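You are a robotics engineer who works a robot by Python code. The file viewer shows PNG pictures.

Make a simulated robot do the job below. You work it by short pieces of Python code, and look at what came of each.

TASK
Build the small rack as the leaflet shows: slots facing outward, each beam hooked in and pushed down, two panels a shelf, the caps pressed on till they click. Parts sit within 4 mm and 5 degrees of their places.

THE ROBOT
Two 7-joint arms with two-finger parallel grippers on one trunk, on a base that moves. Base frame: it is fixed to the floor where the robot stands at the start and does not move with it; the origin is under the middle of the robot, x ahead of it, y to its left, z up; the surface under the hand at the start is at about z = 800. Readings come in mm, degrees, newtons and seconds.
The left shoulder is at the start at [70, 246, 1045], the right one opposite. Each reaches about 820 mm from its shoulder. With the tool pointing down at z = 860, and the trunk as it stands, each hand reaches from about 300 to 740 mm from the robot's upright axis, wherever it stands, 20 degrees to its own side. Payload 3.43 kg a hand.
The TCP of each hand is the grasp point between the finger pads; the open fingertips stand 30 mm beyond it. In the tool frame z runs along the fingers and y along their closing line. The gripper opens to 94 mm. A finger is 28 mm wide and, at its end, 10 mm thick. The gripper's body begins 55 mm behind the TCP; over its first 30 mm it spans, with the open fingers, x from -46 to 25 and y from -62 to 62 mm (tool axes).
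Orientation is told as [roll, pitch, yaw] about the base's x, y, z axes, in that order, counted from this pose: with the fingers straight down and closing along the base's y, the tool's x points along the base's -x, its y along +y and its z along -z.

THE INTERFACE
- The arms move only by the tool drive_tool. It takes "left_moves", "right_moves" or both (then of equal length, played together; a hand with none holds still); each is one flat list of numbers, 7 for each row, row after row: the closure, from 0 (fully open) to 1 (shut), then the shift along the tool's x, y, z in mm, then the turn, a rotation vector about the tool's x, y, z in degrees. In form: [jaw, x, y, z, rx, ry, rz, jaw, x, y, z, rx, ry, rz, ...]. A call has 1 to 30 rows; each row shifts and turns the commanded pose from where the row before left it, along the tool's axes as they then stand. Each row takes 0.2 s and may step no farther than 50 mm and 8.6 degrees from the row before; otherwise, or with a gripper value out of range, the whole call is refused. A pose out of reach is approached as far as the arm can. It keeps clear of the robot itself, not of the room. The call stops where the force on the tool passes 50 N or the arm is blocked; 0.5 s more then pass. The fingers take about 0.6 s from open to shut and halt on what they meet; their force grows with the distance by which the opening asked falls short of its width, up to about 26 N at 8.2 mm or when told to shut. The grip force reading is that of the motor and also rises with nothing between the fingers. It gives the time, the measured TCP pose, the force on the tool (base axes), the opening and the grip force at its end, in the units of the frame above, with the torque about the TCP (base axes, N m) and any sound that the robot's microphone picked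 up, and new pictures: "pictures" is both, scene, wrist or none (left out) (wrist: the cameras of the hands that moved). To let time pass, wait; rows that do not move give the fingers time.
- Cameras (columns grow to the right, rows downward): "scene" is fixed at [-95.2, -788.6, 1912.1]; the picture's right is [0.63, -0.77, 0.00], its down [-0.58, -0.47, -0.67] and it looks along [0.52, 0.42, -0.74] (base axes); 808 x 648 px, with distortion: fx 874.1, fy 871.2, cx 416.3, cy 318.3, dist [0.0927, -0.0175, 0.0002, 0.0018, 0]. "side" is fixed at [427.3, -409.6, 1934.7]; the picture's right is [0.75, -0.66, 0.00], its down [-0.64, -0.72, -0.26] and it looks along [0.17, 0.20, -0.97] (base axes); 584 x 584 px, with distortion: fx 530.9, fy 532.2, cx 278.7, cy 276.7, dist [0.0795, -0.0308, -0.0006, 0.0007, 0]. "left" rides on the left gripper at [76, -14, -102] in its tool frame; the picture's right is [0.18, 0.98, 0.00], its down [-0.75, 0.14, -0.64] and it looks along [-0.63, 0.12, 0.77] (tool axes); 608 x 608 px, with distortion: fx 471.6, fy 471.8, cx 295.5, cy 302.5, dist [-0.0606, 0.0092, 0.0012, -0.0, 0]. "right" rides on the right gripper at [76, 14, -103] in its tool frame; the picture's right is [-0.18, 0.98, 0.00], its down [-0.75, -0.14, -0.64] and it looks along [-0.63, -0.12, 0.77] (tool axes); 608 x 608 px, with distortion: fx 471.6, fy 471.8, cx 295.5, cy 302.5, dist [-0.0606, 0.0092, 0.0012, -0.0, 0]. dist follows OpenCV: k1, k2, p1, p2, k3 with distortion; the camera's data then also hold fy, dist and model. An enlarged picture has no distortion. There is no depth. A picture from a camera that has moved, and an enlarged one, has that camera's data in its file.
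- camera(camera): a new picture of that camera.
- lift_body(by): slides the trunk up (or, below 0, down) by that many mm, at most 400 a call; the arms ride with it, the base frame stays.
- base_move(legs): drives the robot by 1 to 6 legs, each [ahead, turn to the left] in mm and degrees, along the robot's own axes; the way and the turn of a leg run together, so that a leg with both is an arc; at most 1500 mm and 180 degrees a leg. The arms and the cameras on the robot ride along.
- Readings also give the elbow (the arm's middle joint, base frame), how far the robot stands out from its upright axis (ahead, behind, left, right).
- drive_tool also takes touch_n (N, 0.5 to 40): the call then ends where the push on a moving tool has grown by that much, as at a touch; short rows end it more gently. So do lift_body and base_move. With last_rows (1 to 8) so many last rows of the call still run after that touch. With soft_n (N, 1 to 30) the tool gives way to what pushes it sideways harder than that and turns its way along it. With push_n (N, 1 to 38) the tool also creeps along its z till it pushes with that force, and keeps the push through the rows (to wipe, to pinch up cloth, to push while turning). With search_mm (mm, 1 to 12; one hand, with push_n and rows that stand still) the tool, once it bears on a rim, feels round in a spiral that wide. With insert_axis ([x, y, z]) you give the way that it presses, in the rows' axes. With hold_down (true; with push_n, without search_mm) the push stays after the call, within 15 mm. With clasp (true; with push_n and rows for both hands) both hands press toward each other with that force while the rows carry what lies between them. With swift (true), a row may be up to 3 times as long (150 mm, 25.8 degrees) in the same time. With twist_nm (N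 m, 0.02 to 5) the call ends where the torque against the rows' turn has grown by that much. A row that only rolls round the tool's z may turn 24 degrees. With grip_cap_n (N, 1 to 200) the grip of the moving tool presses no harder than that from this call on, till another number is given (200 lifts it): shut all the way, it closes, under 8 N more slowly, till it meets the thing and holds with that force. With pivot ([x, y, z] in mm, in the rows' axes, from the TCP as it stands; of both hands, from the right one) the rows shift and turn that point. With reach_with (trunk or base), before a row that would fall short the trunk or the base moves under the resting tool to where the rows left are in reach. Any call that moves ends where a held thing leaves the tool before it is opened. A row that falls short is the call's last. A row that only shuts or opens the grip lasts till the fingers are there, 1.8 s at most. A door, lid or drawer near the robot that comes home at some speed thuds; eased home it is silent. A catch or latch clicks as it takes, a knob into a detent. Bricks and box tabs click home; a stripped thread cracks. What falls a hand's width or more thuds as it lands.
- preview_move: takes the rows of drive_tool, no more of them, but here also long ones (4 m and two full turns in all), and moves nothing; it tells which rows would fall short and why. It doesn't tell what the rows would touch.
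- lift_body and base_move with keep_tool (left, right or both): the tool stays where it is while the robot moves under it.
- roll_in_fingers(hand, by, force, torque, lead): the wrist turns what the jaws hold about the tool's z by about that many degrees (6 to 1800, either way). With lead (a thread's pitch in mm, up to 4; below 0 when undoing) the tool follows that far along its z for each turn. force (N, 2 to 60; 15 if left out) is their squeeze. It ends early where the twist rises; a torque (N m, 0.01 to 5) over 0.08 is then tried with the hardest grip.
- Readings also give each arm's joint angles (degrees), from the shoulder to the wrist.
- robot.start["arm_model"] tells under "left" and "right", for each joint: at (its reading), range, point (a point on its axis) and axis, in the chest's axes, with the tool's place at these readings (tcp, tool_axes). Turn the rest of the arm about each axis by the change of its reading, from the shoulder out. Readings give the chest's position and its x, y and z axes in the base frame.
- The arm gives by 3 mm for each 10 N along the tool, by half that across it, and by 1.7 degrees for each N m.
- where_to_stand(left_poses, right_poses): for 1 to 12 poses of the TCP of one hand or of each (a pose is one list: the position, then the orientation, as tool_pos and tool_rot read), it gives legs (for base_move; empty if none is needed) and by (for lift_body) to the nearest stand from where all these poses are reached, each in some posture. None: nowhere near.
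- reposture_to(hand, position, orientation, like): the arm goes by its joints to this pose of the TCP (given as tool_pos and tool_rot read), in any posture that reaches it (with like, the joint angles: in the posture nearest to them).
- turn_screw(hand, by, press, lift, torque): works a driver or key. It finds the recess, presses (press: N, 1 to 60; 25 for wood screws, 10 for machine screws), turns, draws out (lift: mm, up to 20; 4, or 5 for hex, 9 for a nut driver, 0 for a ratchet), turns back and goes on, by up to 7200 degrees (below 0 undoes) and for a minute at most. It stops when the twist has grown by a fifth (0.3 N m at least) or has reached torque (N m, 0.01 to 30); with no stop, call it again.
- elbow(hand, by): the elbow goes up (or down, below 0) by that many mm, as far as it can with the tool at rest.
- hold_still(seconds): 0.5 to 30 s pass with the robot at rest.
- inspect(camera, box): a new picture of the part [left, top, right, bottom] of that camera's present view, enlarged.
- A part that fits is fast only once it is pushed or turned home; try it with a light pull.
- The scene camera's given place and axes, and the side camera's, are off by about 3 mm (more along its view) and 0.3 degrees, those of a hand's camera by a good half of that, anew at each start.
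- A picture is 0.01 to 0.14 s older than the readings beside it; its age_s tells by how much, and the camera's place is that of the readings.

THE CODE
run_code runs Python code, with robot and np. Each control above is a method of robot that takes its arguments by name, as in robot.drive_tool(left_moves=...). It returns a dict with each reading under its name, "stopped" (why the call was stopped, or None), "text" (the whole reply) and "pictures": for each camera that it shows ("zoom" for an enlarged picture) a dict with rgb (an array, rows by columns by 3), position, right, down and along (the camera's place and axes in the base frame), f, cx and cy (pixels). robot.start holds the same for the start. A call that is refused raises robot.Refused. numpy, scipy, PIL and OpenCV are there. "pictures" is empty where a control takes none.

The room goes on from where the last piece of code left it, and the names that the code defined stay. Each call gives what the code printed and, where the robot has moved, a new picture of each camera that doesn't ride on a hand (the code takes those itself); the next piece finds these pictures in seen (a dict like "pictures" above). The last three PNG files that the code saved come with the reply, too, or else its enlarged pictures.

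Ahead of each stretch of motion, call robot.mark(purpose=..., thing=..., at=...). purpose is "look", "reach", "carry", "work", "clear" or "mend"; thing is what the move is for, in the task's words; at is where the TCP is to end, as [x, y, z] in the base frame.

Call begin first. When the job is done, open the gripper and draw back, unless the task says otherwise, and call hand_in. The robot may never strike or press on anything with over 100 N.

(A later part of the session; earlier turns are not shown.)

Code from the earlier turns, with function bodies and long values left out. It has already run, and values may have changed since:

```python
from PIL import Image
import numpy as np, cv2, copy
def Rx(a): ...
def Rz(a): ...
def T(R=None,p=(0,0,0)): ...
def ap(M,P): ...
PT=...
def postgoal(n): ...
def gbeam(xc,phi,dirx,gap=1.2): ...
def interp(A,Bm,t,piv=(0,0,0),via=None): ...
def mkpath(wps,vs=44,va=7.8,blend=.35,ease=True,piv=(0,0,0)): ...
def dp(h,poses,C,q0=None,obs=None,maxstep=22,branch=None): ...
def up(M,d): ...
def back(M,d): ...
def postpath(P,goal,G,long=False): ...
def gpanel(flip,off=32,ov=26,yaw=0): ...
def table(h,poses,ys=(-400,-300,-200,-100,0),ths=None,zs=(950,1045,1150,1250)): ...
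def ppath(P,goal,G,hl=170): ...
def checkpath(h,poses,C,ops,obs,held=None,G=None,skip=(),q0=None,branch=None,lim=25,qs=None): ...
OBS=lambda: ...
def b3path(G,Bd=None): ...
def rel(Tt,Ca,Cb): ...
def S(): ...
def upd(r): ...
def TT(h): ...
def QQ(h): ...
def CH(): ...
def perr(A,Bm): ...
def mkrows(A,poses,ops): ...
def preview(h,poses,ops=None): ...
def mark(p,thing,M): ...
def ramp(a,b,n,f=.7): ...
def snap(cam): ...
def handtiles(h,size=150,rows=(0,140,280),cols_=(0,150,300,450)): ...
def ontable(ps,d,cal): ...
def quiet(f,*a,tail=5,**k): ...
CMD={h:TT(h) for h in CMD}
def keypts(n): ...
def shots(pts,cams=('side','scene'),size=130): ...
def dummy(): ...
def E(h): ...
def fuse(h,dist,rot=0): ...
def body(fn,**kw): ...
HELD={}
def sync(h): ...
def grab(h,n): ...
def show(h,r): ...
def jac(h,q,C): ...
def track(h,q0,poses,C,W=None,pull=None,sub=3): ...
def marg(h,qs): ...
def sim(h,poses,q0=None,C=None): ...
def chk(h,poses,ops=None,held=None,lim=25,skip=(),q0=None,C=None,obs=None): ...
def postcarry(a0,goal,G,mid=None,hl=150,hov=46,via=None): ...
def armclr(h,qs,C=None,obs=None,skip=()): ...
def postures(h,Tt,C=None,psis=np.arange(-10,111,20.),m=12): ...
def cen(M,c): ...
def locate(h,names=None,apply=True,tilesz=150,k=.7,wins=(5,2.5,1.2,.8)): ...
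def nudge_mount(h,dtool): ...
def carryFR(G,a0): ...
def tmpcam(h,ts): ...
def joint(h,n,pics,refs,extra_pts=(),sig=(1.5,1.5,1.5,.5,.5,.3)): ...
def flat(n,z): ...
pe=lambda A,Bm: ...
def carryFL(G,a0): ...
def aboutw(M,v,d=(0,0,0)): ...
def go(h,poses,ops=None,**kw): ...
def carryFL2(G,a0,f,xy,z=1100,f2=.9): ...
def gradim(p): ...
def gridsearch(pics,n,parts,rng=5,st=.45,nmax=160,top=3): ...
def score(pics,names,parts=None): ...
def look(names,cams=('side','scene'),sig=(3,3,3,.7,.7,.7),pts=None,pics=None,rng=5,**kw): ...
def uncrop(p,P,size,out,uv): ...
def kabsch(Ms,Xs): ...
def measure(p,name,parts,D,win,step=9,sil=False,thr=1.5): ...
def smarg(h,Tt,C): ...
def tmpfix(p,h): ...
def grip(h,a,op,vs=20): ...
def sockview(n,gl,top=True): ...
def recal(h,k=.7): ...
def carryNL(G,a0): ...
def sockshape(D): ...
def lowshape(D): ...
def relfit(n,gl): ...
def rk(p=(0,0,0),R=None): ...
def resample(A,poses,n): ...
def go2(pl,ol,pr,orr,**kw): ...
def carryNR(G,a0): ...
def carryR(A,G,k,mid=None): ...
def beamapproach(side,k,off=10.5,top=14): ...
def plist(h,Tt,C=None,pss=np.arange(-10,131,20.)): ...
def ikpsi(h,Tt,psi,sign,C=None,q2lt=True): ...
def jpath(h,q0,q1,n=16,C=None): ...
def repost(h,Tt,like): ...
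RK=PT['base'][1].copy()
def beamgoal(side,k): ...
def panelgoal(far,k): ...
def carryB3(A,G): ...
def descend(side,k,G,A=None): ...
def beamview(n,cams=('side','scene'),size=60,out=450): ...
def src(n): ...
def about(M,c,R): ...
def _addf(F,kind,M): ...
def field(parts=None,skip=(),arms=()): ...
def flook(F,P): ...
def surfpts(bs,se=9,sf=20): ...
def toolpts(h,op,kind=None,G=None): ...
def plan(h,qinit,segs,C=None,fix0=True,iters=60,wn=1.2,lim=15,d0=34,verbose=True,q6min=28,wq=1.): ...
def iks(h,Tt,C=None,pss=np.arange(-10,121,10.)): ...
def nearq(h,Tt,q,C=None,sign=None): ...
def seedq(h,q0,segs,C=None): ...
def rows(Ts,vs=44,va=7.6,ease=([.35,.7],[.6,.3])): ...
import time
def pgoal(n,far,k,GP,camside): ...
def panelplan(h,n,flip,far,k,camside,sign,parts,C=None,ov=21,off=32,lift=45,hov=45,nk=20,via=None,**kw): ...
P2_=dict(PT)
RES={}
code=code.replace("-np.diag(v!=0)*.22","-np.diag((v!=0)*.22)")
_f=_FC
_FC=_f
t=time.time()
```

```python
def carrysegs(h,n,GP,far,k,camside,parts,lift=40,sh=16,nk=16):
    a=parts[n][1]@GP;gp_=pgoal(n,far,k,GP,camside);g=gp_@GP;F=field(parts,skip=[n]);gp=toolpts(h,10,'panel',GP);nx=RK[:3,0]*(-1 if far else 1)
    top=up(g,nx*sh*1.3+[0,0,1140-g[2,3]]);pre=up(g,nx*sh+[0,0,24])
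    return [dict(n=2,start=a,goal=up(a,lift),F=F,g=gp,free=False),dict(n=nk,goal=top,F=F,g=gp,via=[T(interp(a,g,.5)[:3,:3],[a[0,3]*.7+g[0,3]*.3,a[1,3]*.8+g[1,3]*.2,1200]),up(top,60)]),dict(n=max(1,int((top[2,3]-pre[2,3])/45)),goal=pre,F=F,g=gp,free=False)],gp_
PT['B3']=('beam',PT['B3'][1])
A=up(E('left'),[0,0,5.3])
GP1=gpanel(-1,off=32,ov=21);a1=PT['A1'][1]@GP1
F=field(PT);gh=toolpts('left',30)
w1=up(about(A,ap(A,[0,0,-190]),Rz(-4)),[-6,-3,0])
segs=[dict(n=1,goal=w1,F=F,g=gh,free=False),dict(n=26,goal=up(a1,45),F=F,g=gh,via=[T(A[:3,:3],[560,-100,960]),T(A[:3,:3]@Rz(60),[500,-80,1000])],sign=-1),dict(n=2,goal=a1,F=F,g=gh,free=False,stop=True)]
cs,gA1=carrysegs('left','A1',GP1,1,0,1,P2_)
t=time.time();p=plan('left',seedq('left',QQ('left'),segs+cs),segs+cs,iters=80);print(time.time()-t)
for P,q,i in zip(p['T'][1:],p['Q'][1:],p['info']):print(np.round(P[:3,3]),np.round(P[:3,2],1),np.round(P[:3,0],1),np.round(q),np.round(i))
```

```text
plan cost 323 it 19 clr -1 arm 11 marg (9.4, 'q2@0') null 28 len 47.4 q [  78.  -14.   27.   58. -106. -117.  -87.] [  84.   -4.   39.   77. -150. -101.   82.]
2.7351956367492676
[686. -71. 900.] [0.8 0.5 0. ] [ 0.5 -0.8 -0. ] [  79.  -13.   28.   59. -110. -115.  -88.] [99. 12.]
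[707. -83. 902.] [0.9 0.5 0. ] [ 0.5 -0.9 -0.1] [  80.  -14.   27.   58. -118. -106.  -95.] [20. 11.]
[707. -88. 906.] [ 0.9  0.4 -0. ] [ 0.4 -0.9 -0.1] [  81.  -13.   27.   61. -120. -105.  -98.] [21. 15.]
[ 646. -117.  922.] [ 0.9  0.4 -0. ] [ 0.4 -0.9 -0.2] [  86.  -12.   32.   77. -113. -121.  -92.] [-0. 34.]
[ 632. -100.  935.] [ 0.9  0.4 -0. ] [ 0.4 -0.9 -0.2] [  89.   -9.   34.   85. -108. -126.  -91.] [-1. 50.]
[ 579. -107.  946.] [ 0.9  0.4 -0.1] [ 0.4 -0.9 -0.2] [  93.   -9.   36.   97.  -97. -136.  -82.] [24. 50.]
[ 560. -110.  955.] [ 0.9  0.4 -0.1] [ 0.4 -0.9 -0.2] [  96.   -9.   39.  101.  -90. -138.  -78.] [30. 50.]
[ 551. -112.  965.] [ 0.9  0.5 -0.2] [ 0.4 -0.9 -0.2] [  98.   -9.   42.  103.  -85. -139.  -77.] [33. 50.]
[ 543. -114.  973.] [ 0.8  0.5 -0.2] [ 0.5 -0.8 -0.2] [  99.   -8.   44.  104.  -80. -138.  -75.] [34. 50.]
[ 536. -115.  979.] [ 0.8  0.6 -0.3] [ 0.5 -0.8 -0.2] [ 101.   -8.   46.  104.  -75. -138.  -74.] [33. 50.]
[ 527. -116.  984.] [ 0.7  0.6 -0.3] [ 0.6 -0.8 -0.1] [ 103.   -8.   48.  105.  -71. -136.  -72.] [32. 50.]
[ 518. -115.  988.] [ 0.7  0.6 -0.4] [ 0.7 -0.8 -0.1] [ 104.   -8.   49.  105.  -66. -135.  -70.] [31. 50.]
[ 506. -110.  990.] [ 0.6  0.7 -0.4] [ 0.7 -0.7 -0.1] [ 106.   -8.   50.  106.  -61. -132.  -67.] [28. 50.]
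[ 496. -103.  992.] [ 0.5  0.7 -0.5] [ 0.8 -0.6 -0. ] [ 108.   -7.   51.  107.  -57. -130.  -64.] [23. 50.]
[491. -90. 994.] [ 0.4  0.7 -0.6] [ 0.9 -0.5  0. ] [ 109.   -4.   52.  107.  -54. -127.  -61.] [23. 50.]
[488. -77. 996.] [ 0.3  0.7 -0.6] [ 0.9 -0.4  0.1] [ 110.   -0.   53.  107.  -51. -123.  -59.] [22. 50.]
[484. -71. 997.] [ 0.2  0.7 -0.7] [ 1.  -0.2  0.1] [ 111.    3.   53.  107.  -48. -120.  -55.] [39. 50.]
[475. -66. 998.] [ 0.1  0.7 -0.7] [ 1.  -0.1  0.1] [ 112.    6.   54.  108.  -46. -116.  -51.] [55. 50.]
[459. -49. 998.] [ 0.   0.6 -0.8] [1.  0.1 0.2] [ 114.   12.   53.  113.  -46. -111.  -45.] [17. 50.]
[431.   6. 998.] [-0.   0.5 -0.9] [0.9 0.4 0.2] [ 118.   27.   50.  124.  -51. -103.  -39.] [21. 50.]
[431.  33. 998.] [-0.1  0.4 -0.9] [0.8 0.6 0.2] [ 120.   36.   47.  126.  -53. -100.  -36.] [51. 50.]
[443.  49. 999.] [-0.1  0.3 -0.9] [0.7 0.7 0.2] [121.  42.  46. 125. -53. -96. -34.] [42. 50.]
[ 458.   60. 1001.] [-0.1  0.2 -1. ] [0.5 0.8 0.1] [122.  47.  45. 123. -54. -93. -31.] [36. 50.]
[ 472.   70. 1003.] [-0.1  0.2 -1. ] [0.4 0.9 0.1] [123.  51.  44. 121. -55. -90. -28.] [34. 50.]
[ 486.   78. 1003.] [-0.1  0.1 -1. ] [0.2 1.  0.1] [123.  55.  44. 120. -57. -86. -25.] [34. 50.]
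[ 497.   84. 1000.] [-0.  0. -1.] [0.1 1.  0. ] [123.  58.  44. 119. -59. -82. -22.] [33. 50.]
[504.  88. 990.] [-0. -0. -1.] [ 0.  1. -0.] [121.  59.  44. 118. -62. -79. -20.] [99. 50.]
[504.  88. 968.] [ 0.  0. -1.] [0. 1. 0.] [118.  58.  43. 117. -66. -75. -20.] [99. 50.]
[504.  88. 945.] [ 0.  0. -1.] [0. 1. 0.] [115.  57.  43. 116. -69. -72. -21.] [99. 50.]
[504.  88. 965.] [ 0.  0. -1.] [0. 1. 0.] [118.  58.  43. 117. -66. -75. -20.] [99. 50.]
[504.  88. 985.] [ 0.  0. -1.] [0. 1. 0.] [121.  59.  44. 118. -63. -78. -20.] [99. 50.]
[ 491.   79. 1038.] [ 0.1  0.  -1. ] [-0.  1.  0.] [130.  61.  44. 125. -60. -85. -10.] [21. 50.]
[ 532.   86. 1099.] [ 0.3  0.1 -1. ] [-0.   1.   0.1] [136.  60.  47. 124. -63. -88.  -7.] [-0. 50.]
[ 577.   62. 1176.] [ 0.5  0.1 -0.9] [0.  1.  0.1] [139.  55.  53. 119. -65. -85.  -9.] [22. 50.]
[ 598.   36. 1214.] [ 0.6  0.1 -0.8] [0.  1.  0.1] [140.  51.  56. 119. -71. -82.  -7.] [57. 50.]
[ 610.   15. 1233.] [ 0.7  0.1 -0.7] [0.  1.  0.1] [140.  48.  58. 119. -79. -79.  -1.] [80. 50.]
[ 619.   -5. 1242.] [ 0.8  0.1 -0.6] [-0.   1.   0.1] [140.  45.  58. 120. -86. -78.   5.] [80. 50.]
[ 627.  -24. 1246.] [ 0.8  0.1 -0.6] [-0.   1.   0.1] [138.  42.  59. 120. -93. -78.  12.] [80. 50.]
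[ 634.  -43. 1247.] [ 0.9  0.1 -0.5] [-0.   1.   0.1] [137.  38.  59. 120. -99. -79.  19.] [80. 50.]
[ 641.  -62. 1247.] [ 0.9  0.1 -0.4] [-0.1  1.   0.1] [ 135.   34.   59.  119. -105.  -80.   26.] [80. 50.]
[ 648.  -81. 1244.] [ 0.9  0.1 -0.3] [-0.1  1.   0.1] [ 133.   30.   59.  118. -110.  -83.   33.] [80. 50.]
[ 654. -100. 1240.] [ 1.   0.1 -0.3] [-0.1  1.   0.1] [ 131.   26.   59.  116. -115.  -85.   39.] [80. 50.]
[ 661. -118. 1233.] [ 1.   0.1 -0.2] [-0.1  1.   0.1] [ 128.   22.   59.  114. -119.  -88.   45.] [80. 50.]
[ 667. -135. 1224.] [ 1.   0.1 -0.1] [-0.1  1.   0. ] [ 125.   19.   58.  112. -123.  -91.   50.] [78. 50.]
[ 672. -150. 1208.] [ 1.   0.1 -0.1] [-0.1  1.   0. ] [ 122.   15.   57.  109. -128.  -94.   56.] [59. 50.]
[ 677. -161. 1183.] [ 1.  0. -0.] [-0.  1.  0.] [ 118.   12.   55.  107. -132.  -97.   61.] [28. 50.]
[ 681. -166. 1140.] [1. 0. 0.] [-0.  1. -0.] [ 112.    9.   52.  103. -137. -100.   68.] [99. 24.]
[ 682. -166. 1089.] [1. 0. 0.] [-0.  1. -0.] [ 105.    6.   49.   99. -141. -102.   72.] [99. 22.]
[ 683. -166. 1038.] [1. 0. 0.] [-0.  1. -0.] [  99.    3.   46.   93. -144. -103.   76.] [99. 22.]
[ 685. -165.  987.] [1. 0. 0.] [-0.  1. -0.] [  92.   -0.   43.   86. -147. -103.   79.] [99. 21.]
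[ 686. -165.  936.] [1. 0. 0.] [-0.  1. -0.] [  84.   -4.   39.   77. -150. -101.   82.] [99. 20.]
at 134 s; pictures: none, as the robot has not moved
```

```python
old=code[code.index("            if i not in con:\n                for P in s['g']:"):code.index("            sp=armsph(h,q,C)")]
new='''            if s.get('free',True):
                Pall=s.setdefault('P',np.vstack(s['g']))
                for t in(.5,1.):
                    if t==1 and i in con:continue
                    Tm=Tt if t==1 else interp(Ts[i-1],Tt,.5)
                    P=ap(Tm,Pall);u=np.clip(np.round((P-GO)/GS).astype(int),0,GN-1);d=s['F'][u[:,0],u[:,1],u[:,2]];dm=min(dm,d.min()+2);m=d<dd0+4
                    if not m.any():continue
                    P=P[m];d,g=flook(s['F'],P);dm=min(dm,d.min());m=d<dd0
                    if not m.any():continue
                    P=P[m];d=d[m];g=g[m];e=(dd0-d)/dd0;e2=np.maximum(0,14-d)/14;r_=.9*e*e+2.5*e2*e2;dr=-(1.8*e/dd0+5*e2/14)
                    J6=np.hstack([g*46,np.cross(P-Tm[:3,3],g)*8*np.pi/180])*dr[:,None]
                    Rr=np.linalg.qr(np.hstack([J6,r_[:,None]]),mode='r')
                    if t==1:add(Rr[:,6],(i,Rr[:,:6]@Js[i]))
                    else:add(Rr[:,6],(i,.5*Rr[:,:6]@Js[i]),(i-1,.5*Rr[:,:6]@Js[i-1]))
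                if i not in con:
                    P=ap(Tt,Pall[::7]);pc=ap(Ci,P);dc=np.where(np.abs(pc[:,1])<330,pc[:,0]-215,1);w=dc.argmin()
                    if dc[w]<0: add(-dc[w]*.05,(i,-.05*(np.cross(axs,P[w]-pts)@C[:3,0])[None]*np.pi/180))
'''
code=code.replace(old,new)
code=code.replace("def rows(Ts","""def seedc(h,q0,segs,C=None):
    C=CH() if C is None else C;A=segs[0].get('start',fk(h,q0,C));Ts=[]
    for s in segs:
        W=[A]+list(s.get('via',[]))+[s['goal']];L=np.cumsum([0]+[cost(W[i],W[i+1])+1e-6 for i in range(len(W)-1)])
        for t in np.arange(1,s['n']+1)/s['n']*L[-1]:
            i=min(np.searchsorted(L,t,side='right')-1,len(W)-2);Ts.append(interp(W[i],W[i+1],(t-L[i])/(L[i+1]-L[i])))
        A=s['goal']
    return np.vstack([q0,track(h,np.array(q0,float),Ts,C,sub=2)])
def pshow(p,k=1):
    for P,q,i in list(zip(p['T'][1:],p['Q'][1:],p['info']))[::k]:print(np.round(P[:3,3]),np.round(P[:3,2],1),np.round(P[:3,0],1),np.round(q),np.round(i))
def rows(Ts""")
open('lib9.py','w').write(code);_f=_FC;exec(code);_FC=_f
OPT={}
for flip in(-1,1):
    GP1=gpanel(flip,off=32,ov=21);a1=PT['A1'][1]@GP1
    w2=up(w1,[0,0,130]);w3=T(interp(w1,a1,.3)[:3,:3],[665,-40,1200]);w4=T(interp(w1,a1,.75)[:3,:3],[540,90,1200])
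    segs=[dict(n=1,goal=w1,F=F,g=gh,free=False),dict(n=24,goal=up(a1,45),F=F,g=gh,via=[w2,w3,w4]),dict(n=2,goal=a1,F=F,g=gh,free=False,stop=True)]
    cs,gA1=carrysegs('left','A1',GP1,1,0,-flip,P2_);a=a1
    cs[1]['via']=[up(a1,[0,0,300]),up(cs[1]['goal'],60)]
    t=time.time();p=plan('left',seedc('left',QQ('left'),segs+cs),segs+cs,iters=80);print(time.time()-t);OPT[flip]=p
    pshow(p,2)
```

```text
plan cost 63 it 16 clr 12 arm 12 marg (9.1, 'q2@1') null 8 len 42.1 q [  78.  -14.   27.   58. -106. -117.  -87.] [  86.   -6.   36.   77. -146. -101.   85.]
2.2077176570892334
[686. -71. 900.] [0.8 0.5 0. ] [ 0.5 -0.8 -0. ] [  79.  -14.   27.   59. -109. -115.  -88.] [99. 12.]
[698. -82. 931.] [ 0.9  0.5 -0.1] [ 0.5 -0.9  0.1] [  89.  -10.   31.   72. -114. -106.  -84.] [12. 16.]
[694. -80. 976.] [ 0.9  0.5 -0.2] [ 0.5 -0.8  0.3] [  99.   -4.   37.   83. -112. -103.  -78.] [25. 16.]
[ 688.  -75. 1023.] [ 0.8  0.5 -0.3] [ 0.6 -0.7  0.5] [ 106.    3.   44.   91. -106. -102.  -73.] [25. 17.]
[ 682.  -74. 1068.] [ 0.7  0.5 -0.4] [ 0.7 -0.4  0.6] [ 112.    8.   51.   94.  -96. -102.  -69.] [23. 17.]
[ 670.  -69. 1103.] [ 0.6  0.5 -0.6] [ 0.7 -0.2  0.7] [ 116.   12.   57.   95.  -84. -104.  -63.] [26. 50.]
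[ 652.  -48. 1123.] [ 0.5  0.5 -0.7] [0.7 0.1 0.7] [ 119.   17.   59.   97.  -75. -104.  -55.] [22. 50.]
[ 632.  -16. 1128.] [ 0.4  0.4 -0.8] [0.7 0.4 0.6] [ 122.   25.   59.  101.  -68. -102.  -48.] [28. 50.]
[ 609.   18. 1120.] [ 0.3  0.4 -0.9] [0.6 0.6 0.5] [ 124.   34.   59.  105.  -63. -100.  -42.] [29. 50.]
[ 583.   47. 1099.] [ 0.2  0.3 -0.9] [0.5 0.8 0.3] [124.  43.  57. 109. -59. -96. -35.] [23. 50.]
[ 554.   68. 1066.] [ 0.1  0.2 -1. ] [0.3 0.9 0.2] [123.  50.  54. 113. -58. -92. -28.] [31. 50.]
[ 525.   81. 1028.] [ 0.   0.1 -1. ] [0.2 1.  0.1] [121.  57.  51. 116. -59. -87. -22.] [54. 50.]
[504.  88. 990.] [-0. -0. -1.] [ 0.  1. -0.] [117.  61.  49. 118. -63. -82. -19.] [34. 50.]
[504.  88. 945.] [ 0.  0. -1.] [0. 1. 0.] [111.  59.  48. 116. -70. -75. -20.] [99. 50.]
[504.  88. 985.] [ 0.  0. -1.] [0. 1. 0.] [116.  61.  49. 118. -64. -81. -19.] [99. 50.]
[ 486.   77. 1048.] [ 0.1  0.  -1. ] [-0.1  1.   0. ] [127.  63.  49. 126. -59. -90.  -4.] [27. 50.]
[ 493.   66. 1119.] [ 0.2  0.1 -1. ] [-0.2  1.   0.1] [137.  61.  52. 129. -55. -96.  10.] [26. 50.]
[ 523.   58. 1178.] [ 0.4  0.2 -0.9] [-0.3  1.   0.1] [143.  56.  54. 128. -60. -98.  19.] [17. 50.]
[ 564.   22. 1206.] [ 0.6  0.3 -0.7] [-0.3  0.9  0.1] [141.  47.  57. 126. -73. -94.  27.] [36. 50.]
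[ 602.  -36. 1217.] [ 0.8  0.2 -0.6] [-0.3  1.   0. ] [137.  34.  59. 122. -88. -92.  38.] [67. 50.]
[ 635.  -98. 1218.] [ 0.9  0.2 -0.4] [-0.2  1.   0. ] [ 132.   22.   58.  117. -104.  -92.   49.] [74. 50.]
[ 662. -151. 1202.] [ 1.   0.1 -0.1] [-0.1  1.  -0. ] [ 125.   12.   56.  110. -119.  -95.   60.] [55. 50.]
[ 681. -166. 1140.] [1. 0. 0.] [-0.  1. -0.] [ 116.    5.   48.  103. -134.  -99.   71.] [12. 24.]
[ 683. -166. 1038.] [1. 0. 0.] [-0.  1. -0.] [ 102.   -0.   42.   93. -140. -102.   80.] [99. 22.]
[ 686. -165.  936.] [1. 0. 0.] [-0.  1. -0.] [  86.   -6.   36.   77. -146. -101.   85.] [99. 20.]
plan cost 606 it 7 clr 9 arm 12 marg (-29.3, 'q7@27') null 103 len 41.1 q [  78.  -14.   27.   58. -106. -117.  -87.] [  87.    6.   37.   86. -155. -102.  -95.]
1.1935162544250488
[686. -71. 900.] [0.8 0.5 0. ] [ 0.5 -0.8 -0. ] [  79.  -14.   27.   59. -110. -115.  -88.] [99. 12.]
[694. -76. 955.] [0.9 0.5 0.1] [ 0.5 -0.9  0.1] [  88.   -9.   32.   71. -113. -118.  -82.] [11. 15.]
[ 681.  -61. 1024.] [0.8 0.6 0.1] [ 0.6 -0.8  0.2] [  96.   -3.   40.   83. -103. -132.  -73.] [19. 15.]
[ 652.  -58. 1089.] [ 0.7  0.7 -0. ] [ 0.7 -0.7  0.2] [ 104.    3.   50.   93.  -85. -147.  -65.] [12. 13.]
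[ 630.  -67. 1130.] [ 0.7  0.7 -0.2] [ 0.7 -0.7  0.2] [ 109.    8.   60.   99.  -74. -150.  -68.] [22. 28.]
[ 634.  -75. 1149.] [ 0.7  0.6 -0.4] [ 0.7 -0.7  0.1] [ 104.   15.   73.   99.  -76. -148.  -84.] [44. 50.]
[ 637.  -70. 1160.] [ 0.6  0.5 -0.6] [ 0.7 -0.7  0. ] [  97.   21.   87.  100.  -77. -145. -100.] [44. 50.]
[ 633.  -47. 1167.] [ 0.5  0.4 -0.7] [ 0.6 -0.8 -0. ] [  92.   28.   97.  103.  -74. -143. -115.] [34. 50.]
[ 618.   -9. 1163.] [ 0.5  0.3 -0.8] [ 0.5 -0.8 -0. ] [  86.   36.  107.  107.  -70. -141. -127.] [27. 50.]
[ 589.   28. 1139.] [ 0.4  0.2 -0.9] [ 0.4 -0.9 -0.1] [  79.   46.  114.  112.  -64. -139. -137.] [25. 50.]
[ 550.   58. 1101.] [ 0.2  0.2 -1. ] [ 0.3 -0.9 -0.1] [  70.   54.  119.  118.  -60. -136. -146.] [55. 50.]
[ 513.   86. 1058.] [ 0.1  0.1 -1. ] [ 0.2 -1.  -0.1] [  60.   61.  124.  121.  -57. -134. -157.] [24. 50.]
[506. 152. 990.] [-0. -0. -1.] [-0. -1.  0.] [  39.   69.  137.  116.  -67. -116. -197.] [46. 50.]
[506. 152. 945.] [ 0.  0. -1.] [-0. -1.  0.] [  33.   68.  136.  113.  -75. -109. -201.] [99. 50.]
[506. 152. 985.] [ 0.  0. -1.] [-0. -1.  0.] [  39.   70.  136.  115.  -68. -115. -198.] [99. 50.]
[ 482.  107. 1065.] [ 0.   0.2 -1. ] [ 0.2 -1.  -0.1] [  60.   68.  123.  126.  -53. -135. -158.] [34. 50.]
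[ 488.  121. 1136.] [ 0.2  0.2 -1. ] [ 0.3 -1.  -0.1] [  71.   72.  125.  129.  -49. -135. -154.] [26. 50.]
[ 514.  117. 1190.] [ 0.4  0.1 -0.9] [ 0.3 -0.9  0. ] [  77.   72.  127.  129.  -55. -129. -156.] [20. 50.]
[ 544.   51. 1217.] [ 0.6  0.1 -0.8] [ 0.4 -0.9  0.1] [  84.   60.  120.  130.  -67. -129. -142.] [49. 50.]
[ 557.  -36. 1221.] [ 0.7  0.2 -0.6] [ 0.4 -0.9  0.1] [  94.   43.  104.  129.  -78. -137. -119.] [56. 50.]
[ 560. -103. 1207.] [ 0.9  0.3 -0.4] [ 0.4 -0.9  0.1] [ 106.   25.   84.  124.  -82. -146.  -95.] [46. 50.]
[ 587. -128. 1180.] [ 0.9  0.3 -0.1] [ 0.3 -0.9  0.1] [ 106.   17.   70.  119. -101. -145.  -92.] [38. 50.]
[ 679. -102. 1140.] [1. 0. 0.] [ 0. -1.  0.] [ 114.   20.   49.  111. -145.  -97. -113.] [21. 20.]
[ 681. -102. 1038.] [1. 0. 0.] [ 0. -1.  0.] [ 101.   13.   43.  102. -151. -102. -102.] [99. 19.]
[ 684. -101.  936.] [1. 0. 0.] [ 0. -1.  0.] [  87.    6.   37.   86. -155. -102.  -95.] [99. 19.]
at 134 s; pictures: none, as the robot has not moved
```

```python
p=OPT[-1];GP1=gpanel(-1,off=32,ov=21);a1=PT['A1'][1]@GP1
pl=[A,A]+rows([A]+p['T'][1:26])
ol=[30]*len(pl)
qs=chk('left',pl,ol,held=False,lim=30);preview('left',pl[:30],30)
locate('right',apply=True)
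look('B5',sig=(2,2,0,0,0,1),rng=3)
G5=gbeam(5,56,-1,gap=8);a5=PT['B5'][1]@G5
pr=mkpath([E('right'),up(a5,[4,0,40]),a5],vs=30,ease=([.3,.6],[.6,.3]))
chk('right',pr,36,held=False);print(len(pl),len(pr))
```

```text
rows 28 margin (8.9, 'q2@2') maxstep 7 min|q6| 80
  hand-B3 7.3@0; arm-P1 12.0@0; arm-base 17.2@0; arm-P4 18.2@6; hand-P1 19.4@3; hand-P4 22.0@14; hand-A1 26.0@27; hand-base 26.6@0
  q first [  78.5  -13.6   26.8   58.  -105.7 -116.9  -87.3] last [120.1  59.7  45.2 118.4 -62.4 -79.6 -19.6] psi [37, 36, 39, 46, 50, 54, 58, 62, 67, 69]
preview: every row is in reach
B4:20/0.05 B5:668/0.07 A4:107/0.02 A5:125/0.06 A6:259/0.06 C3:104/0.13 C4:44/0.09
seen-tracked [-0.23 -2.96  1.24] [-0.11  0.24  0.06] seen-read [ 1.13 -3.04 -1.38] [0.04 0.2  0.13]
B5 moved [ 0.08 -0.05  0.  ] [0.   0.   0.07] sd  [0.16 0.27 0.16]  side:380/0.15 alts [(25.5, 0.0), (25.5, 0.0)]
rows 7 margin (14.2, 'q4@0') maxstep 19 min|q6| 46
  hand-B5 9.0@6; hand-table 10.1@6; hand-C1 13.7@6
  q first [155.2  68.3 -16.6 129.8 -22.2  46.3 109.2] last [102.2  70.4  17.8 116.7 -45.5  57.1 119.7] psi [53, 55, 60, 62, 54, 50, 48]
28 7
at 134 s; pictures: scene, side, z.png
```

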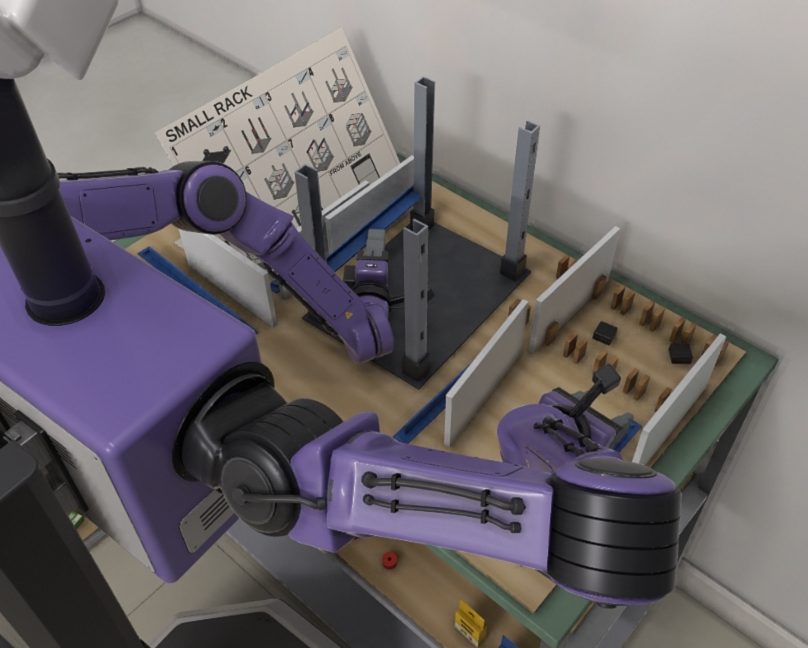

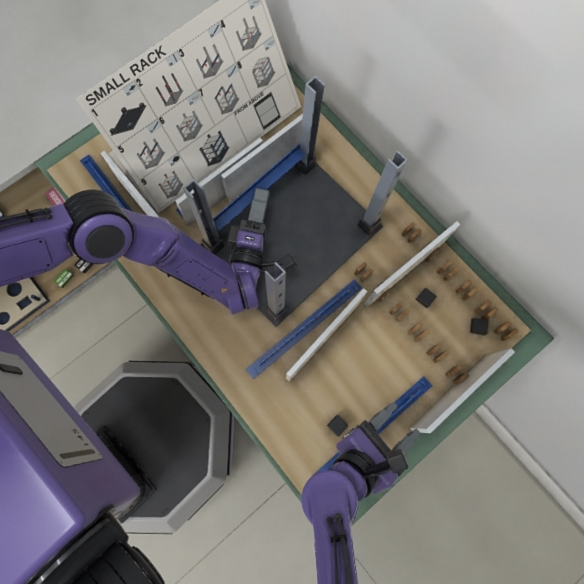

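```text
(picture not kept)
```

```python
HELD.pop('left',None)
mark('clear','first beam, then on to the first panel',pl[-1])
n=len(pl);R0_=E('right')
prr=[R0_]*(n-len(pr))+pr;orr=[46]*(n-len(pr))+ramp(46,34,len(pr))
r=go2(pl,[30]*(n-8)+ramp(30,44,8),prr,orr)
look(['B3'],sig=(2,2,3,1.5,.7,.7),rng=3);print(pe(PT['B3'][1],beamgoal('L',0)))
look(['P3','P4'],sig=(.5,.5,0,1,1,1),rng=4)
for n_,k in(('P3','FL'),('P4','NL')):print(n_,pe(PT[n_][1],postgoal(k)))
locate('right',apply=False)
c=snap('right');Image.fromarray(c['rgb']).save('a.png')
```

```text
t 140.8 left stop: None pos [505.3  87.3 987.7] F [-0.4 -0.5 -0.5] M [ 0.01  0.02 -0.01] op 43.8 grip 0.1 q [120.  60.  45. 118. -62. -78. -21.] psi 69
   err [ 1.6 -1.1 -2.4] [-0.7   0.13 -0.39]
t 140.8 right stop: None pos [ 537.7 -547.5  848.7] F [ 0.1  0.  -0.5] M [ 0.01  0.   -0.02] op 34.3 grip 0.0 q [101.  69.  18. 117. -46.  58. 120.] psi 47
   err [ 0.2  1.7 -2.1] [ 0.16 -0.21  0.01]
B3 moved [-0.01  0.71 -0.22] [-0.03 -0.15 -0.1 ] sd  [0.16 0.17 0.28 0.62 0.09 0.06]  scene:1040/0.13 side:788/0.13 alts [(66.2, 0.0), (66.1, 0.1), (65.3, 0.2), (65.3, 0.3), (65.3, 0.3), (65.3, 0.4)]
[ 0.91  0.1  -0.03] [ 0.43 -0.03 -0.05]
P3 moved [ 0.1  -0.05  0.  ] [-0.6  -0.    0.28] sd  [0.37 0.33 0.07 0.08 0.4 ]  scene:826/0.12 side:573/0.15 alts [(48.3, 0.0), (38.8, 0.5)]
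P4 moved [ 0.05 -0.19  0.  ] [-0.62  0.03  0.08] sd  [0.22 0.33 0.07 0.05 0.32]  scene:890/0.19 side:944/0.22 alts [(53.8, 0.0), (44.3, 0.5)]
P3 [-0.04  0.16  0.32] [0.09 0.07 1.48]
P4 [-0.18 -0.1   0.65] [0.1  0.05 1.02]
B5:1216/0.09 A6:158/0.06 C1:11/0.06
seen-tracked [ 0.38 -2.45 -2.45] [ 0.19 -0.17 -0.  ] seen-read [ 0.25 -3.82 -0.75] [ 0.07 -0.02 -0.01]
at 141 s; pictures: scene, side, z.png, a.png
```

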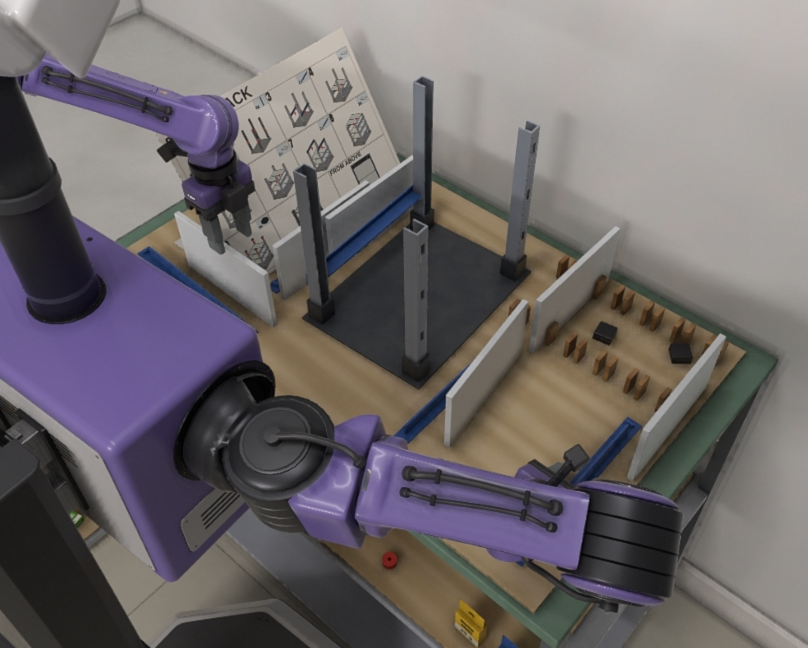

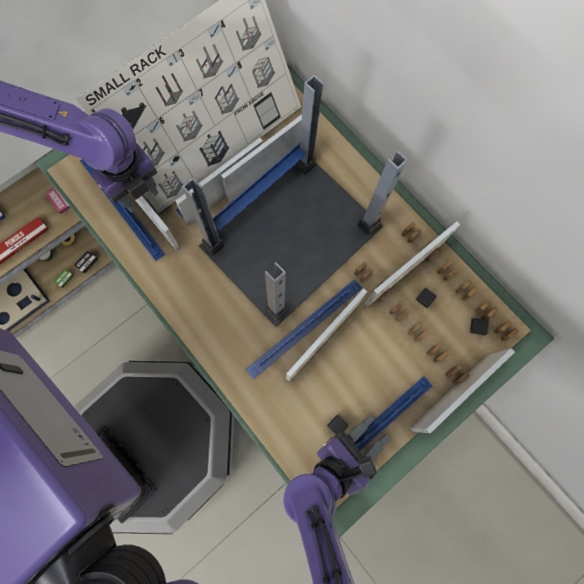

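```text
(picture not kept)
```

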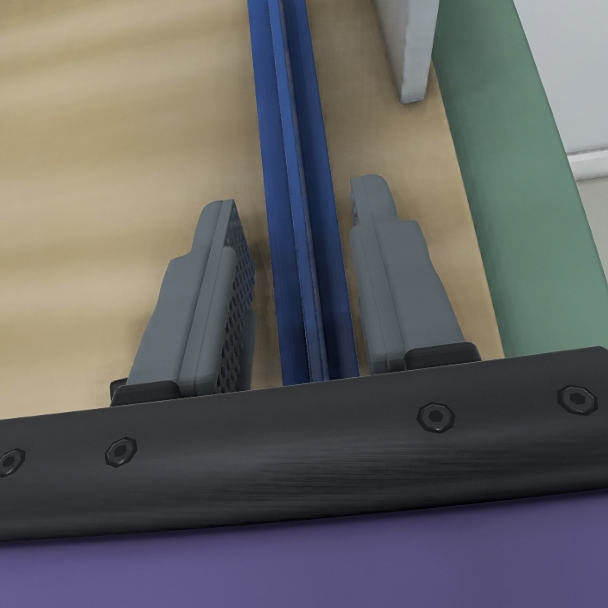

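```python
mark('reach','second beam',a5)
CMD['right']=up(E('right'),[0.3,-1.2,-2.4])
r=go('right',[up(a5,.4),up(a5,.4)],[20,0])
grab('right','B5')
locate('right',apply=False)
def beamsegs(h,n,G,side,k,parts,A=None,lift=40,nk=18,via=None,desc=True,liftv=None):
    A=parts[n][1] if A is None else A;hi,md,pre=beamapproach(side,k);F=field(parts,skip=[n]);gp=toolpts(h,4,'beam',G);L=up(A,lift if liftv is None else liftv)
    s=[dict(n=2,start=A@G,goal=L@G,F=F,g=gp,free=False),dict(n=nk,goal=up(hi,12)@G,F=F,g=gp,via=[w@G for w in via] if via else [up(interp(A,hi,.2),[0,0,200])@G,up(interp(A,hi,.8),[0,0,130])@G]),dict(n=1,goal=hi@G,F=F,g=gp,free=False,stop=True)]
    if desc:s+=[dict(n=max(1,int((hi[2,3]-pre[2,3])/45)),goal=pre@G,F=F,g=gp,free=False)]
    return s
G=HELD['right'][1]
segs=beamsegs('right','B5',G,'R',0,PT)
p=plan('right',seedc('right',QQ('right'),segs),segs);pshow(p,2)
```

```text
t 141.4 right stop: None pos [ 537.1 -546.7  852.5] F [-0.3 -0.7  1.2] M [ 0.02 -0.01 -0.03] op 3.1 grip 26.3 q [103.  70.  17. 117. -45.  58. 119.] psi 48
   err [-0.4  2.5  1.3] [-0.16  0.2  -0.19]
A6:168/0.04 C1:43/0.06
seen-tracked [-0.08 -0.85  1.53] [-0.03  0.34 -0.06] seen-read [ 0.36 -3.33  0.23] [0.14 0.14 0.13]
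plan cost 35 it 7 clr 21 arm 14 marg (8.9, 'q2@26') null 17 len 19.8 q [103.  70.  17. 117. -45.  58. 119.] [ 75. -14.  40.  53. -16. 121.   5.]
[ 538. -549.  871.] [ 0.8 -0.  -0.6] [ 0.6 -0.   0.8] [109.  76.  15. 120. -43.  54. 114.] [99. 50.]
[ 543. -543.  908.] [ 0.8 -0.1 -0.5] [0.5 0.  0.8] [118.  81.  11. 126. -38.  57. 101.] [29. 50.]
[ 560. -531.  946.] [ 0.9 -0.2 -0.4] [0.4 0.2 0.9] [116.  72.  16. 129. -41.  76.  89.] [35. 50.]
[ 583. -509.  988.] [ 0.9 -0.3 -0.3] [0.4 0.4 0.8] [113.  61.  21. 129. -42.  96.  74.] [56. 50.]
[ 603. -477. 1036.] [ 0.9 -0.4 -0.1] [0.3 0.6 0.8] [114.  49.  27. 129. -40. 113.  58.] [80. 50.]
[ 624. -436. 1089.] [ 0.9 -0.4 -0.1] [0.4 0.7 0.6] [118.  38.  33. 127. -33. 124.  42.] [73. 50.]
[ 646. -392. 1143.] [ 0.9 -0.5 -0. ] [0.4 0.8 0.5] [122.  29.  39. 122. -24. 127.  28.] [40. 50.]
[ 668. -344. 1189.] [ 0.9 -0.5  0. ] [0.5 0.8 0.4] [124.  21.  46. 114. -15. 127.  14.] [23. 26.]
[ 683. -287. 1208.] [ 0.9 -0.5  0. ] [0.5 0.8 0.2] [123.  11.  50. 103.  -7. 127.   2.] [23. 50.]
[ 689. -237. 1189.] [ 0.9 -0.5  0. ] [0.5 0.9 0. ] [119.   1.  51.  93.  -4. 128.  -7.] [21. 50.]
[ 690. -223. 1161.] [ 0.8 -0.5  0. ] [0.5 0.8 0. ] [115.  -3.  50.  88.  -4. 129.  -9.] [99. 50.]
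[ 690. -221. 1063.] [ 0.8 -0.5  0. ] [0.5 0.8 0. ] [101.  -8.  45.  80.  -9. 129.  -3.] [99. 14.]
[ 690. -220.  965.] [ 0.8 -0.5  0. ] [0.5 0.8 0. ] [ 85. -12.  41.  65. -14. 125.   2.] [99. 17.]
at 142 s; pictures: scene, side, z.png
```

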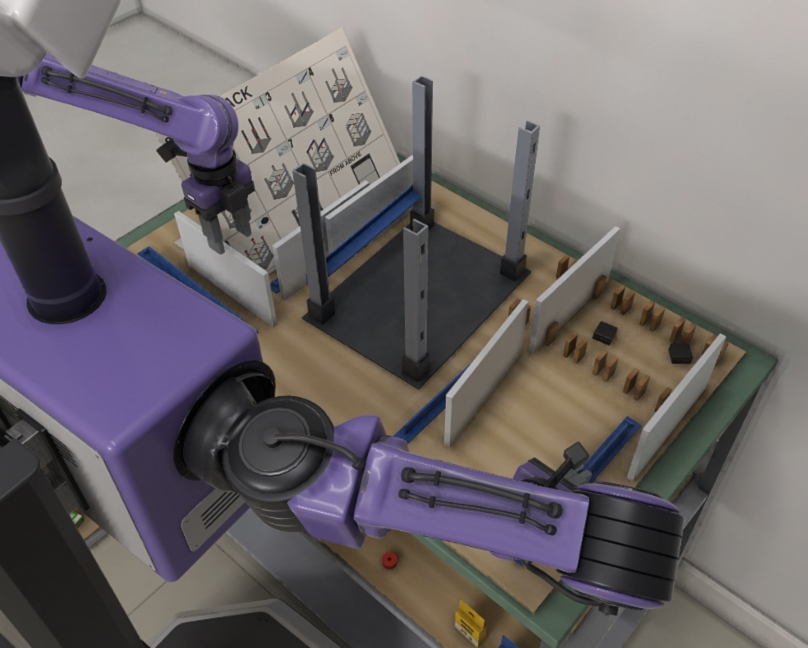

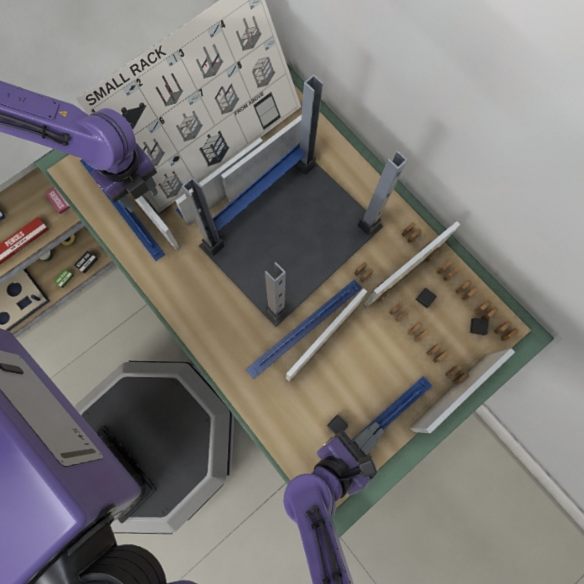

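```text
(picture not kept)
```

```python
ps=rows(p['T'][:22],vs=38,va=7,ease=([.15,.35,.7],[.6,.3]))
qs=chk('right',ps,0)
if preview('right',ps,0):
    mark('carry','second beam to the lowest right slots',beamgoal('R',0)@G)
    r=go('right',ps,0)
    hi,md,pre=beamapproach('R',0)
    if not r['bad']:
        look('B5',sig=(3,3,3,2,1.5,1.5),rng=5);print(pe(PT['B5'][1],hi));print(np.round(HELD['right'][1][:3,3],1),np.round(G5[:3,3],1));beamview('B5')
```

```text
rows 20 margin (14.6, 'q4@7') maxstep 10 min|q6| 53
  part-C2 6.0@0; part-table 6.4@0; hand-P1 16.4@19; hand-table 17.6@0; part-C1 21.1@0; part-P1 23.7@19; part-P2 23.9@19
  q first [104.5  71.5  16.5 118.3 -44.4  57.  117.8] last [118.   -6.3  46.1  88.5   3.8 124.2  -3.1] psi [49, 60, 59, 56, 53, 49, 46, 43, 40, 37]
preview: every row is in reach
t 146.1 right stop: None pos [ 691.4 -217.5 1164. ] F [ 0.7  0.3 -1.4] M [ 0.01  0.02 -0.01] op 3.1 grip 25.8 q [119.  -8.  46.  87.   6. 123.  -2.] psi 36
   err [1.5 5.4 3. ] [ 0.    0.   -0.16]
B5 moved [0.06 0.37 5.02] [-0.23 -0.07  0.38] sd  [0.17 0.14 0.4  0.32 0.16 0.04]  scene:564/0.09 side:779/0.14 alts [(63.4, 0.0), (63.4, 0.1), (63.3, 0.2), (63.2, 0.2), (55.0, 1.8), (45.3, 4.5)]
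[0.59 2.38 6.15] [-0.23 -0.07  0.32]
[ 21.9 -36.6  -3.8] [ 22.  -36.4   1. ]
at 146 s; pictures: scene, side, z.png, a.png
```

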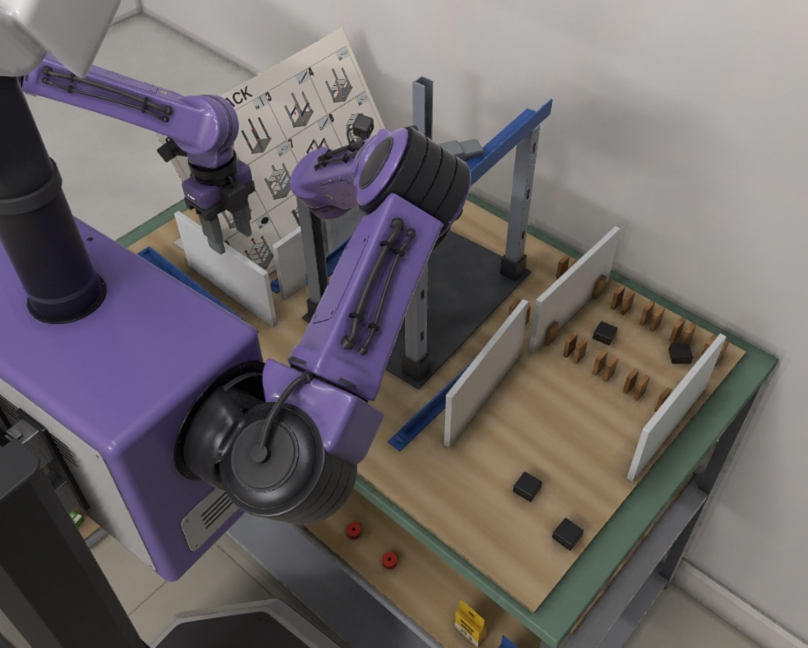

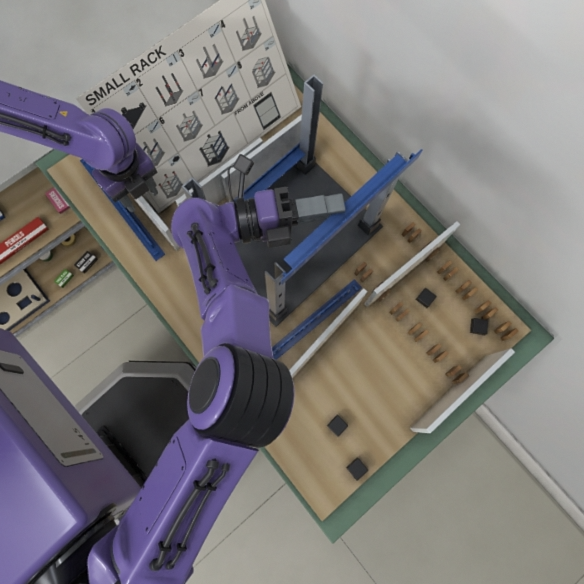

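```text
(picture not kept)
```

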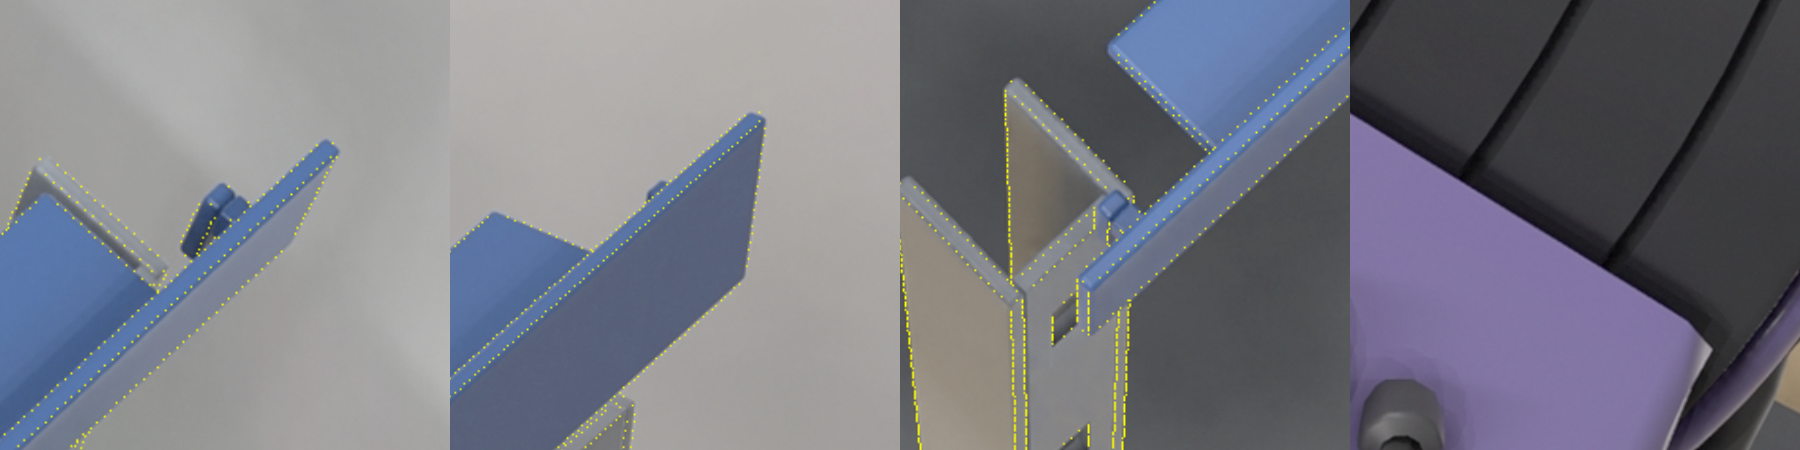

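```python
G=HELD['right'][1]
ps=descend('R',0,G,A=PT['B5'][1]);qs=chk('right',ps,0)
if preview('right',ps,0):
    r=go('right',ps,0)
    look('B5',sig=(2,2,3,1.5,.7,.7),rng=4);print(pe(PT['B5'][1],pre));beamview('B5')
```

```text
rows 11 margin (4.4, 'q2@10') maxstep 7 min|q6| 117
  part-P1 3.1@2; part-P2 3.4@2; hand-P1 12.7@1; hand-B3 15.9@10; arm-P1 18.4@5; arm-P4 21.8@10
  q first [118.   -7.6  44.9  87.8   5.6 123.2  -1.4] last [ 76.6 -18.6  31.1  51.6  -3.4 116.7  10.8] psi [36, 36, 36, 37, 37, 38, 39, 40, 41, 43, 43]
preview: every row is in reach
t 148.8 right stop: None pos [ 689.3 -220.   911.9] F [ 0.6  0.8 -1.1] M [ 0.04  0.   -0.02] op 3.1 grip 25.6 q [ 77. -18.  33.  53.  -6. 118.   9.] psi 45
   err [-0.7 -0.4  0.7] [ 0.04 -0.01 -0.18]
B5 moved [-1.01 -3.16 -0.34] [-0.08  0.17 -0.08] sd  [0.16 0.14 0.38 0.34 0.15 0.05]  scene:836/0.20 side:733/0.21 alts [(61.3, 0.0), (61.2, 0.8), (61.2, 0.9), (60.6, 1.0), (60.1, 0.4), (40.6, 3.3)]
[-1.25 -3.32 -0.13] [-0.06  0.17 -0.14]
at 149 s; pictures: scene, side, z.png, a.png
```

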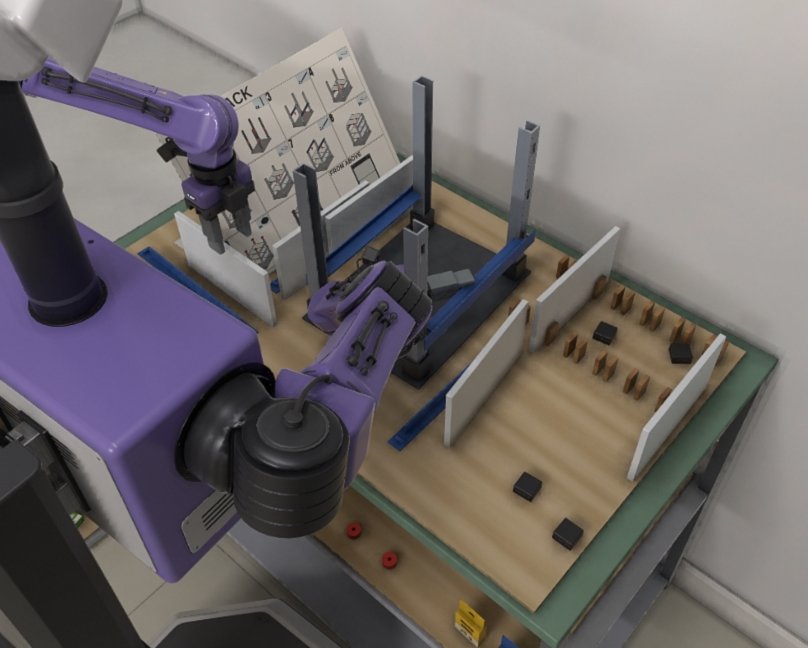

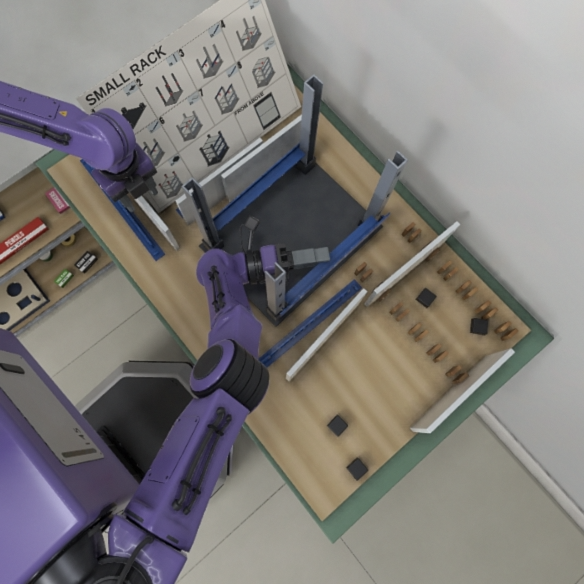

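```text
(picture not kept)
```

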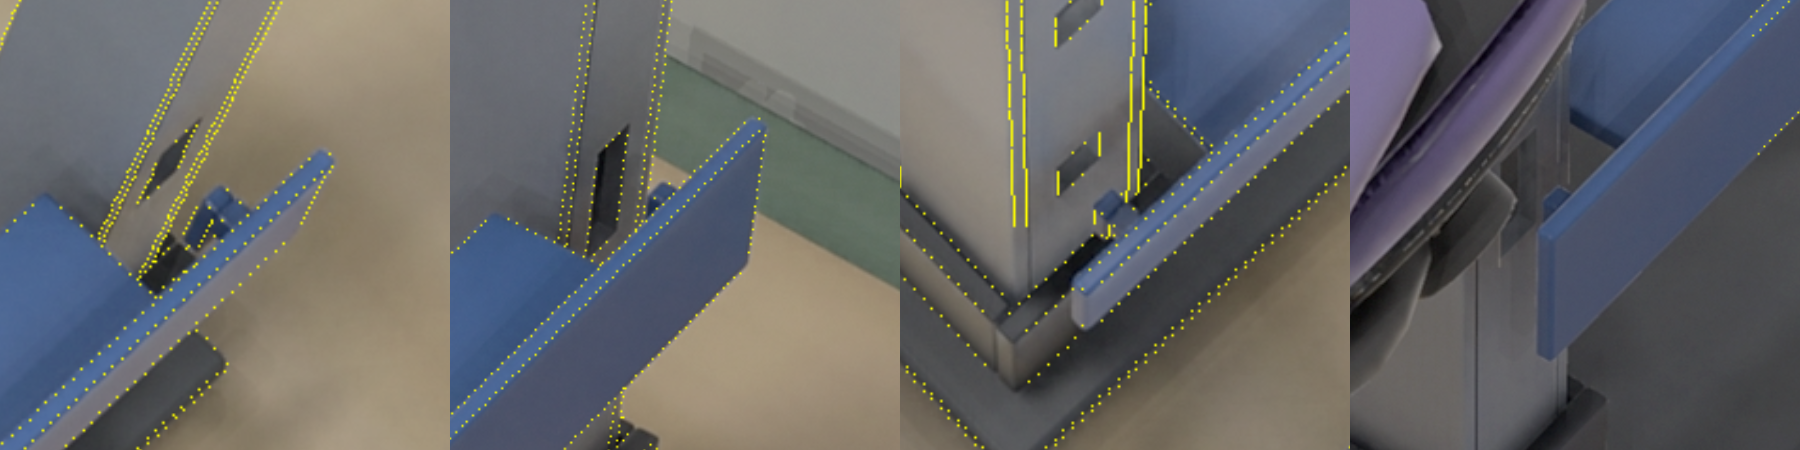

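```python
def hookin(h,side,k,n,offs=(9,5,2,0,-1.3,-2.4),tn=3):
    G=HELD[h][1];gl=beamgoal(side,k);ny=RK[:3,1]*(1 if side=='L' else -1);ins=up(gl,[0,0,11.5]);cur=(PT[n][1][:3,3]-ins[:3,3])@ny
    W=[up(ins,ny*o) for o in offs if o<cur+.5]
    mark('work','hook the beam into its slots',gl@G)
    r=go(h,[w@G for w in W],0,touch_n=tn)
    look(n,sig=(2,2,2,1.5,.7,.7),rng=3);print('vs ins',pe(PT[n][1],ins));beamview(n);return r
def pushdown(h,side,k,n,tn=13,out=.5,zs=(3,7,10,12.5,14.5,16.5,18)):
    G=HELD[h][1];gl=beamgoal(side,k);ny=RK[:3,1]*(1 if side=='L' else -1);ins=up(gl,[0,0,11.5]);cur=(PT[n][1][:3,3]-ins[:3,3])@ny
    W=[up(ins,ny*min(cur+out,.2)+[0,0,-z]) for z in zs]
    mark('work','push the beam down in its slots',gl@G)
    r=go(h,[w@G for w in W],0,touch_n=tn)
    look(n,sig=(2,2,3,1.5,.7,.7),rng=4);print('vs goal',pe(PT[n][1],gl));beamview(n);return r
r=hookin('right','R',0,'B5')
```

```text
t 150.7 right stop: stopped in row 6 (right hand): the force on the tool changed by as much as was asked; the commanded pose now lies on the row's line, as far along as the tool got pos [ 691.7 -206.1  911.1] F [-0.8 -1.2 -1.8] M [0.02 0.05 0.05] op 3.1 grip 25.4 q [ 73. -19.  36.  47.  -9. 117.   7.] psi 50
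   >> stopped in row 6 (right hand): the force on the tool changed by as much as was asked; the commanded pose now lies on the row's line, as far along as the tool got
   err [ 1.2 -2.6 -0.4] [-0.03  0.16 -0.17]
B5 moved [ 0.18  0.96 -1.14] [-1.04 -0.22  0.08] sd  [0.23 0.14 0.36 0.31 0.17 0.06]  scene:830/0.14 side:675/0.11 alts [(57.4, 0.0), (57.3, 0.2), (57.3, 0.0), (57.3, 0.1), (56.7, 0.4), (56.1, 0.6)]
vs ins [ 1.24  0.74 -1.61] [-1.07 -0.06 -0.09]
at 151 s; pictures: scene, side, z.png, a.png
```

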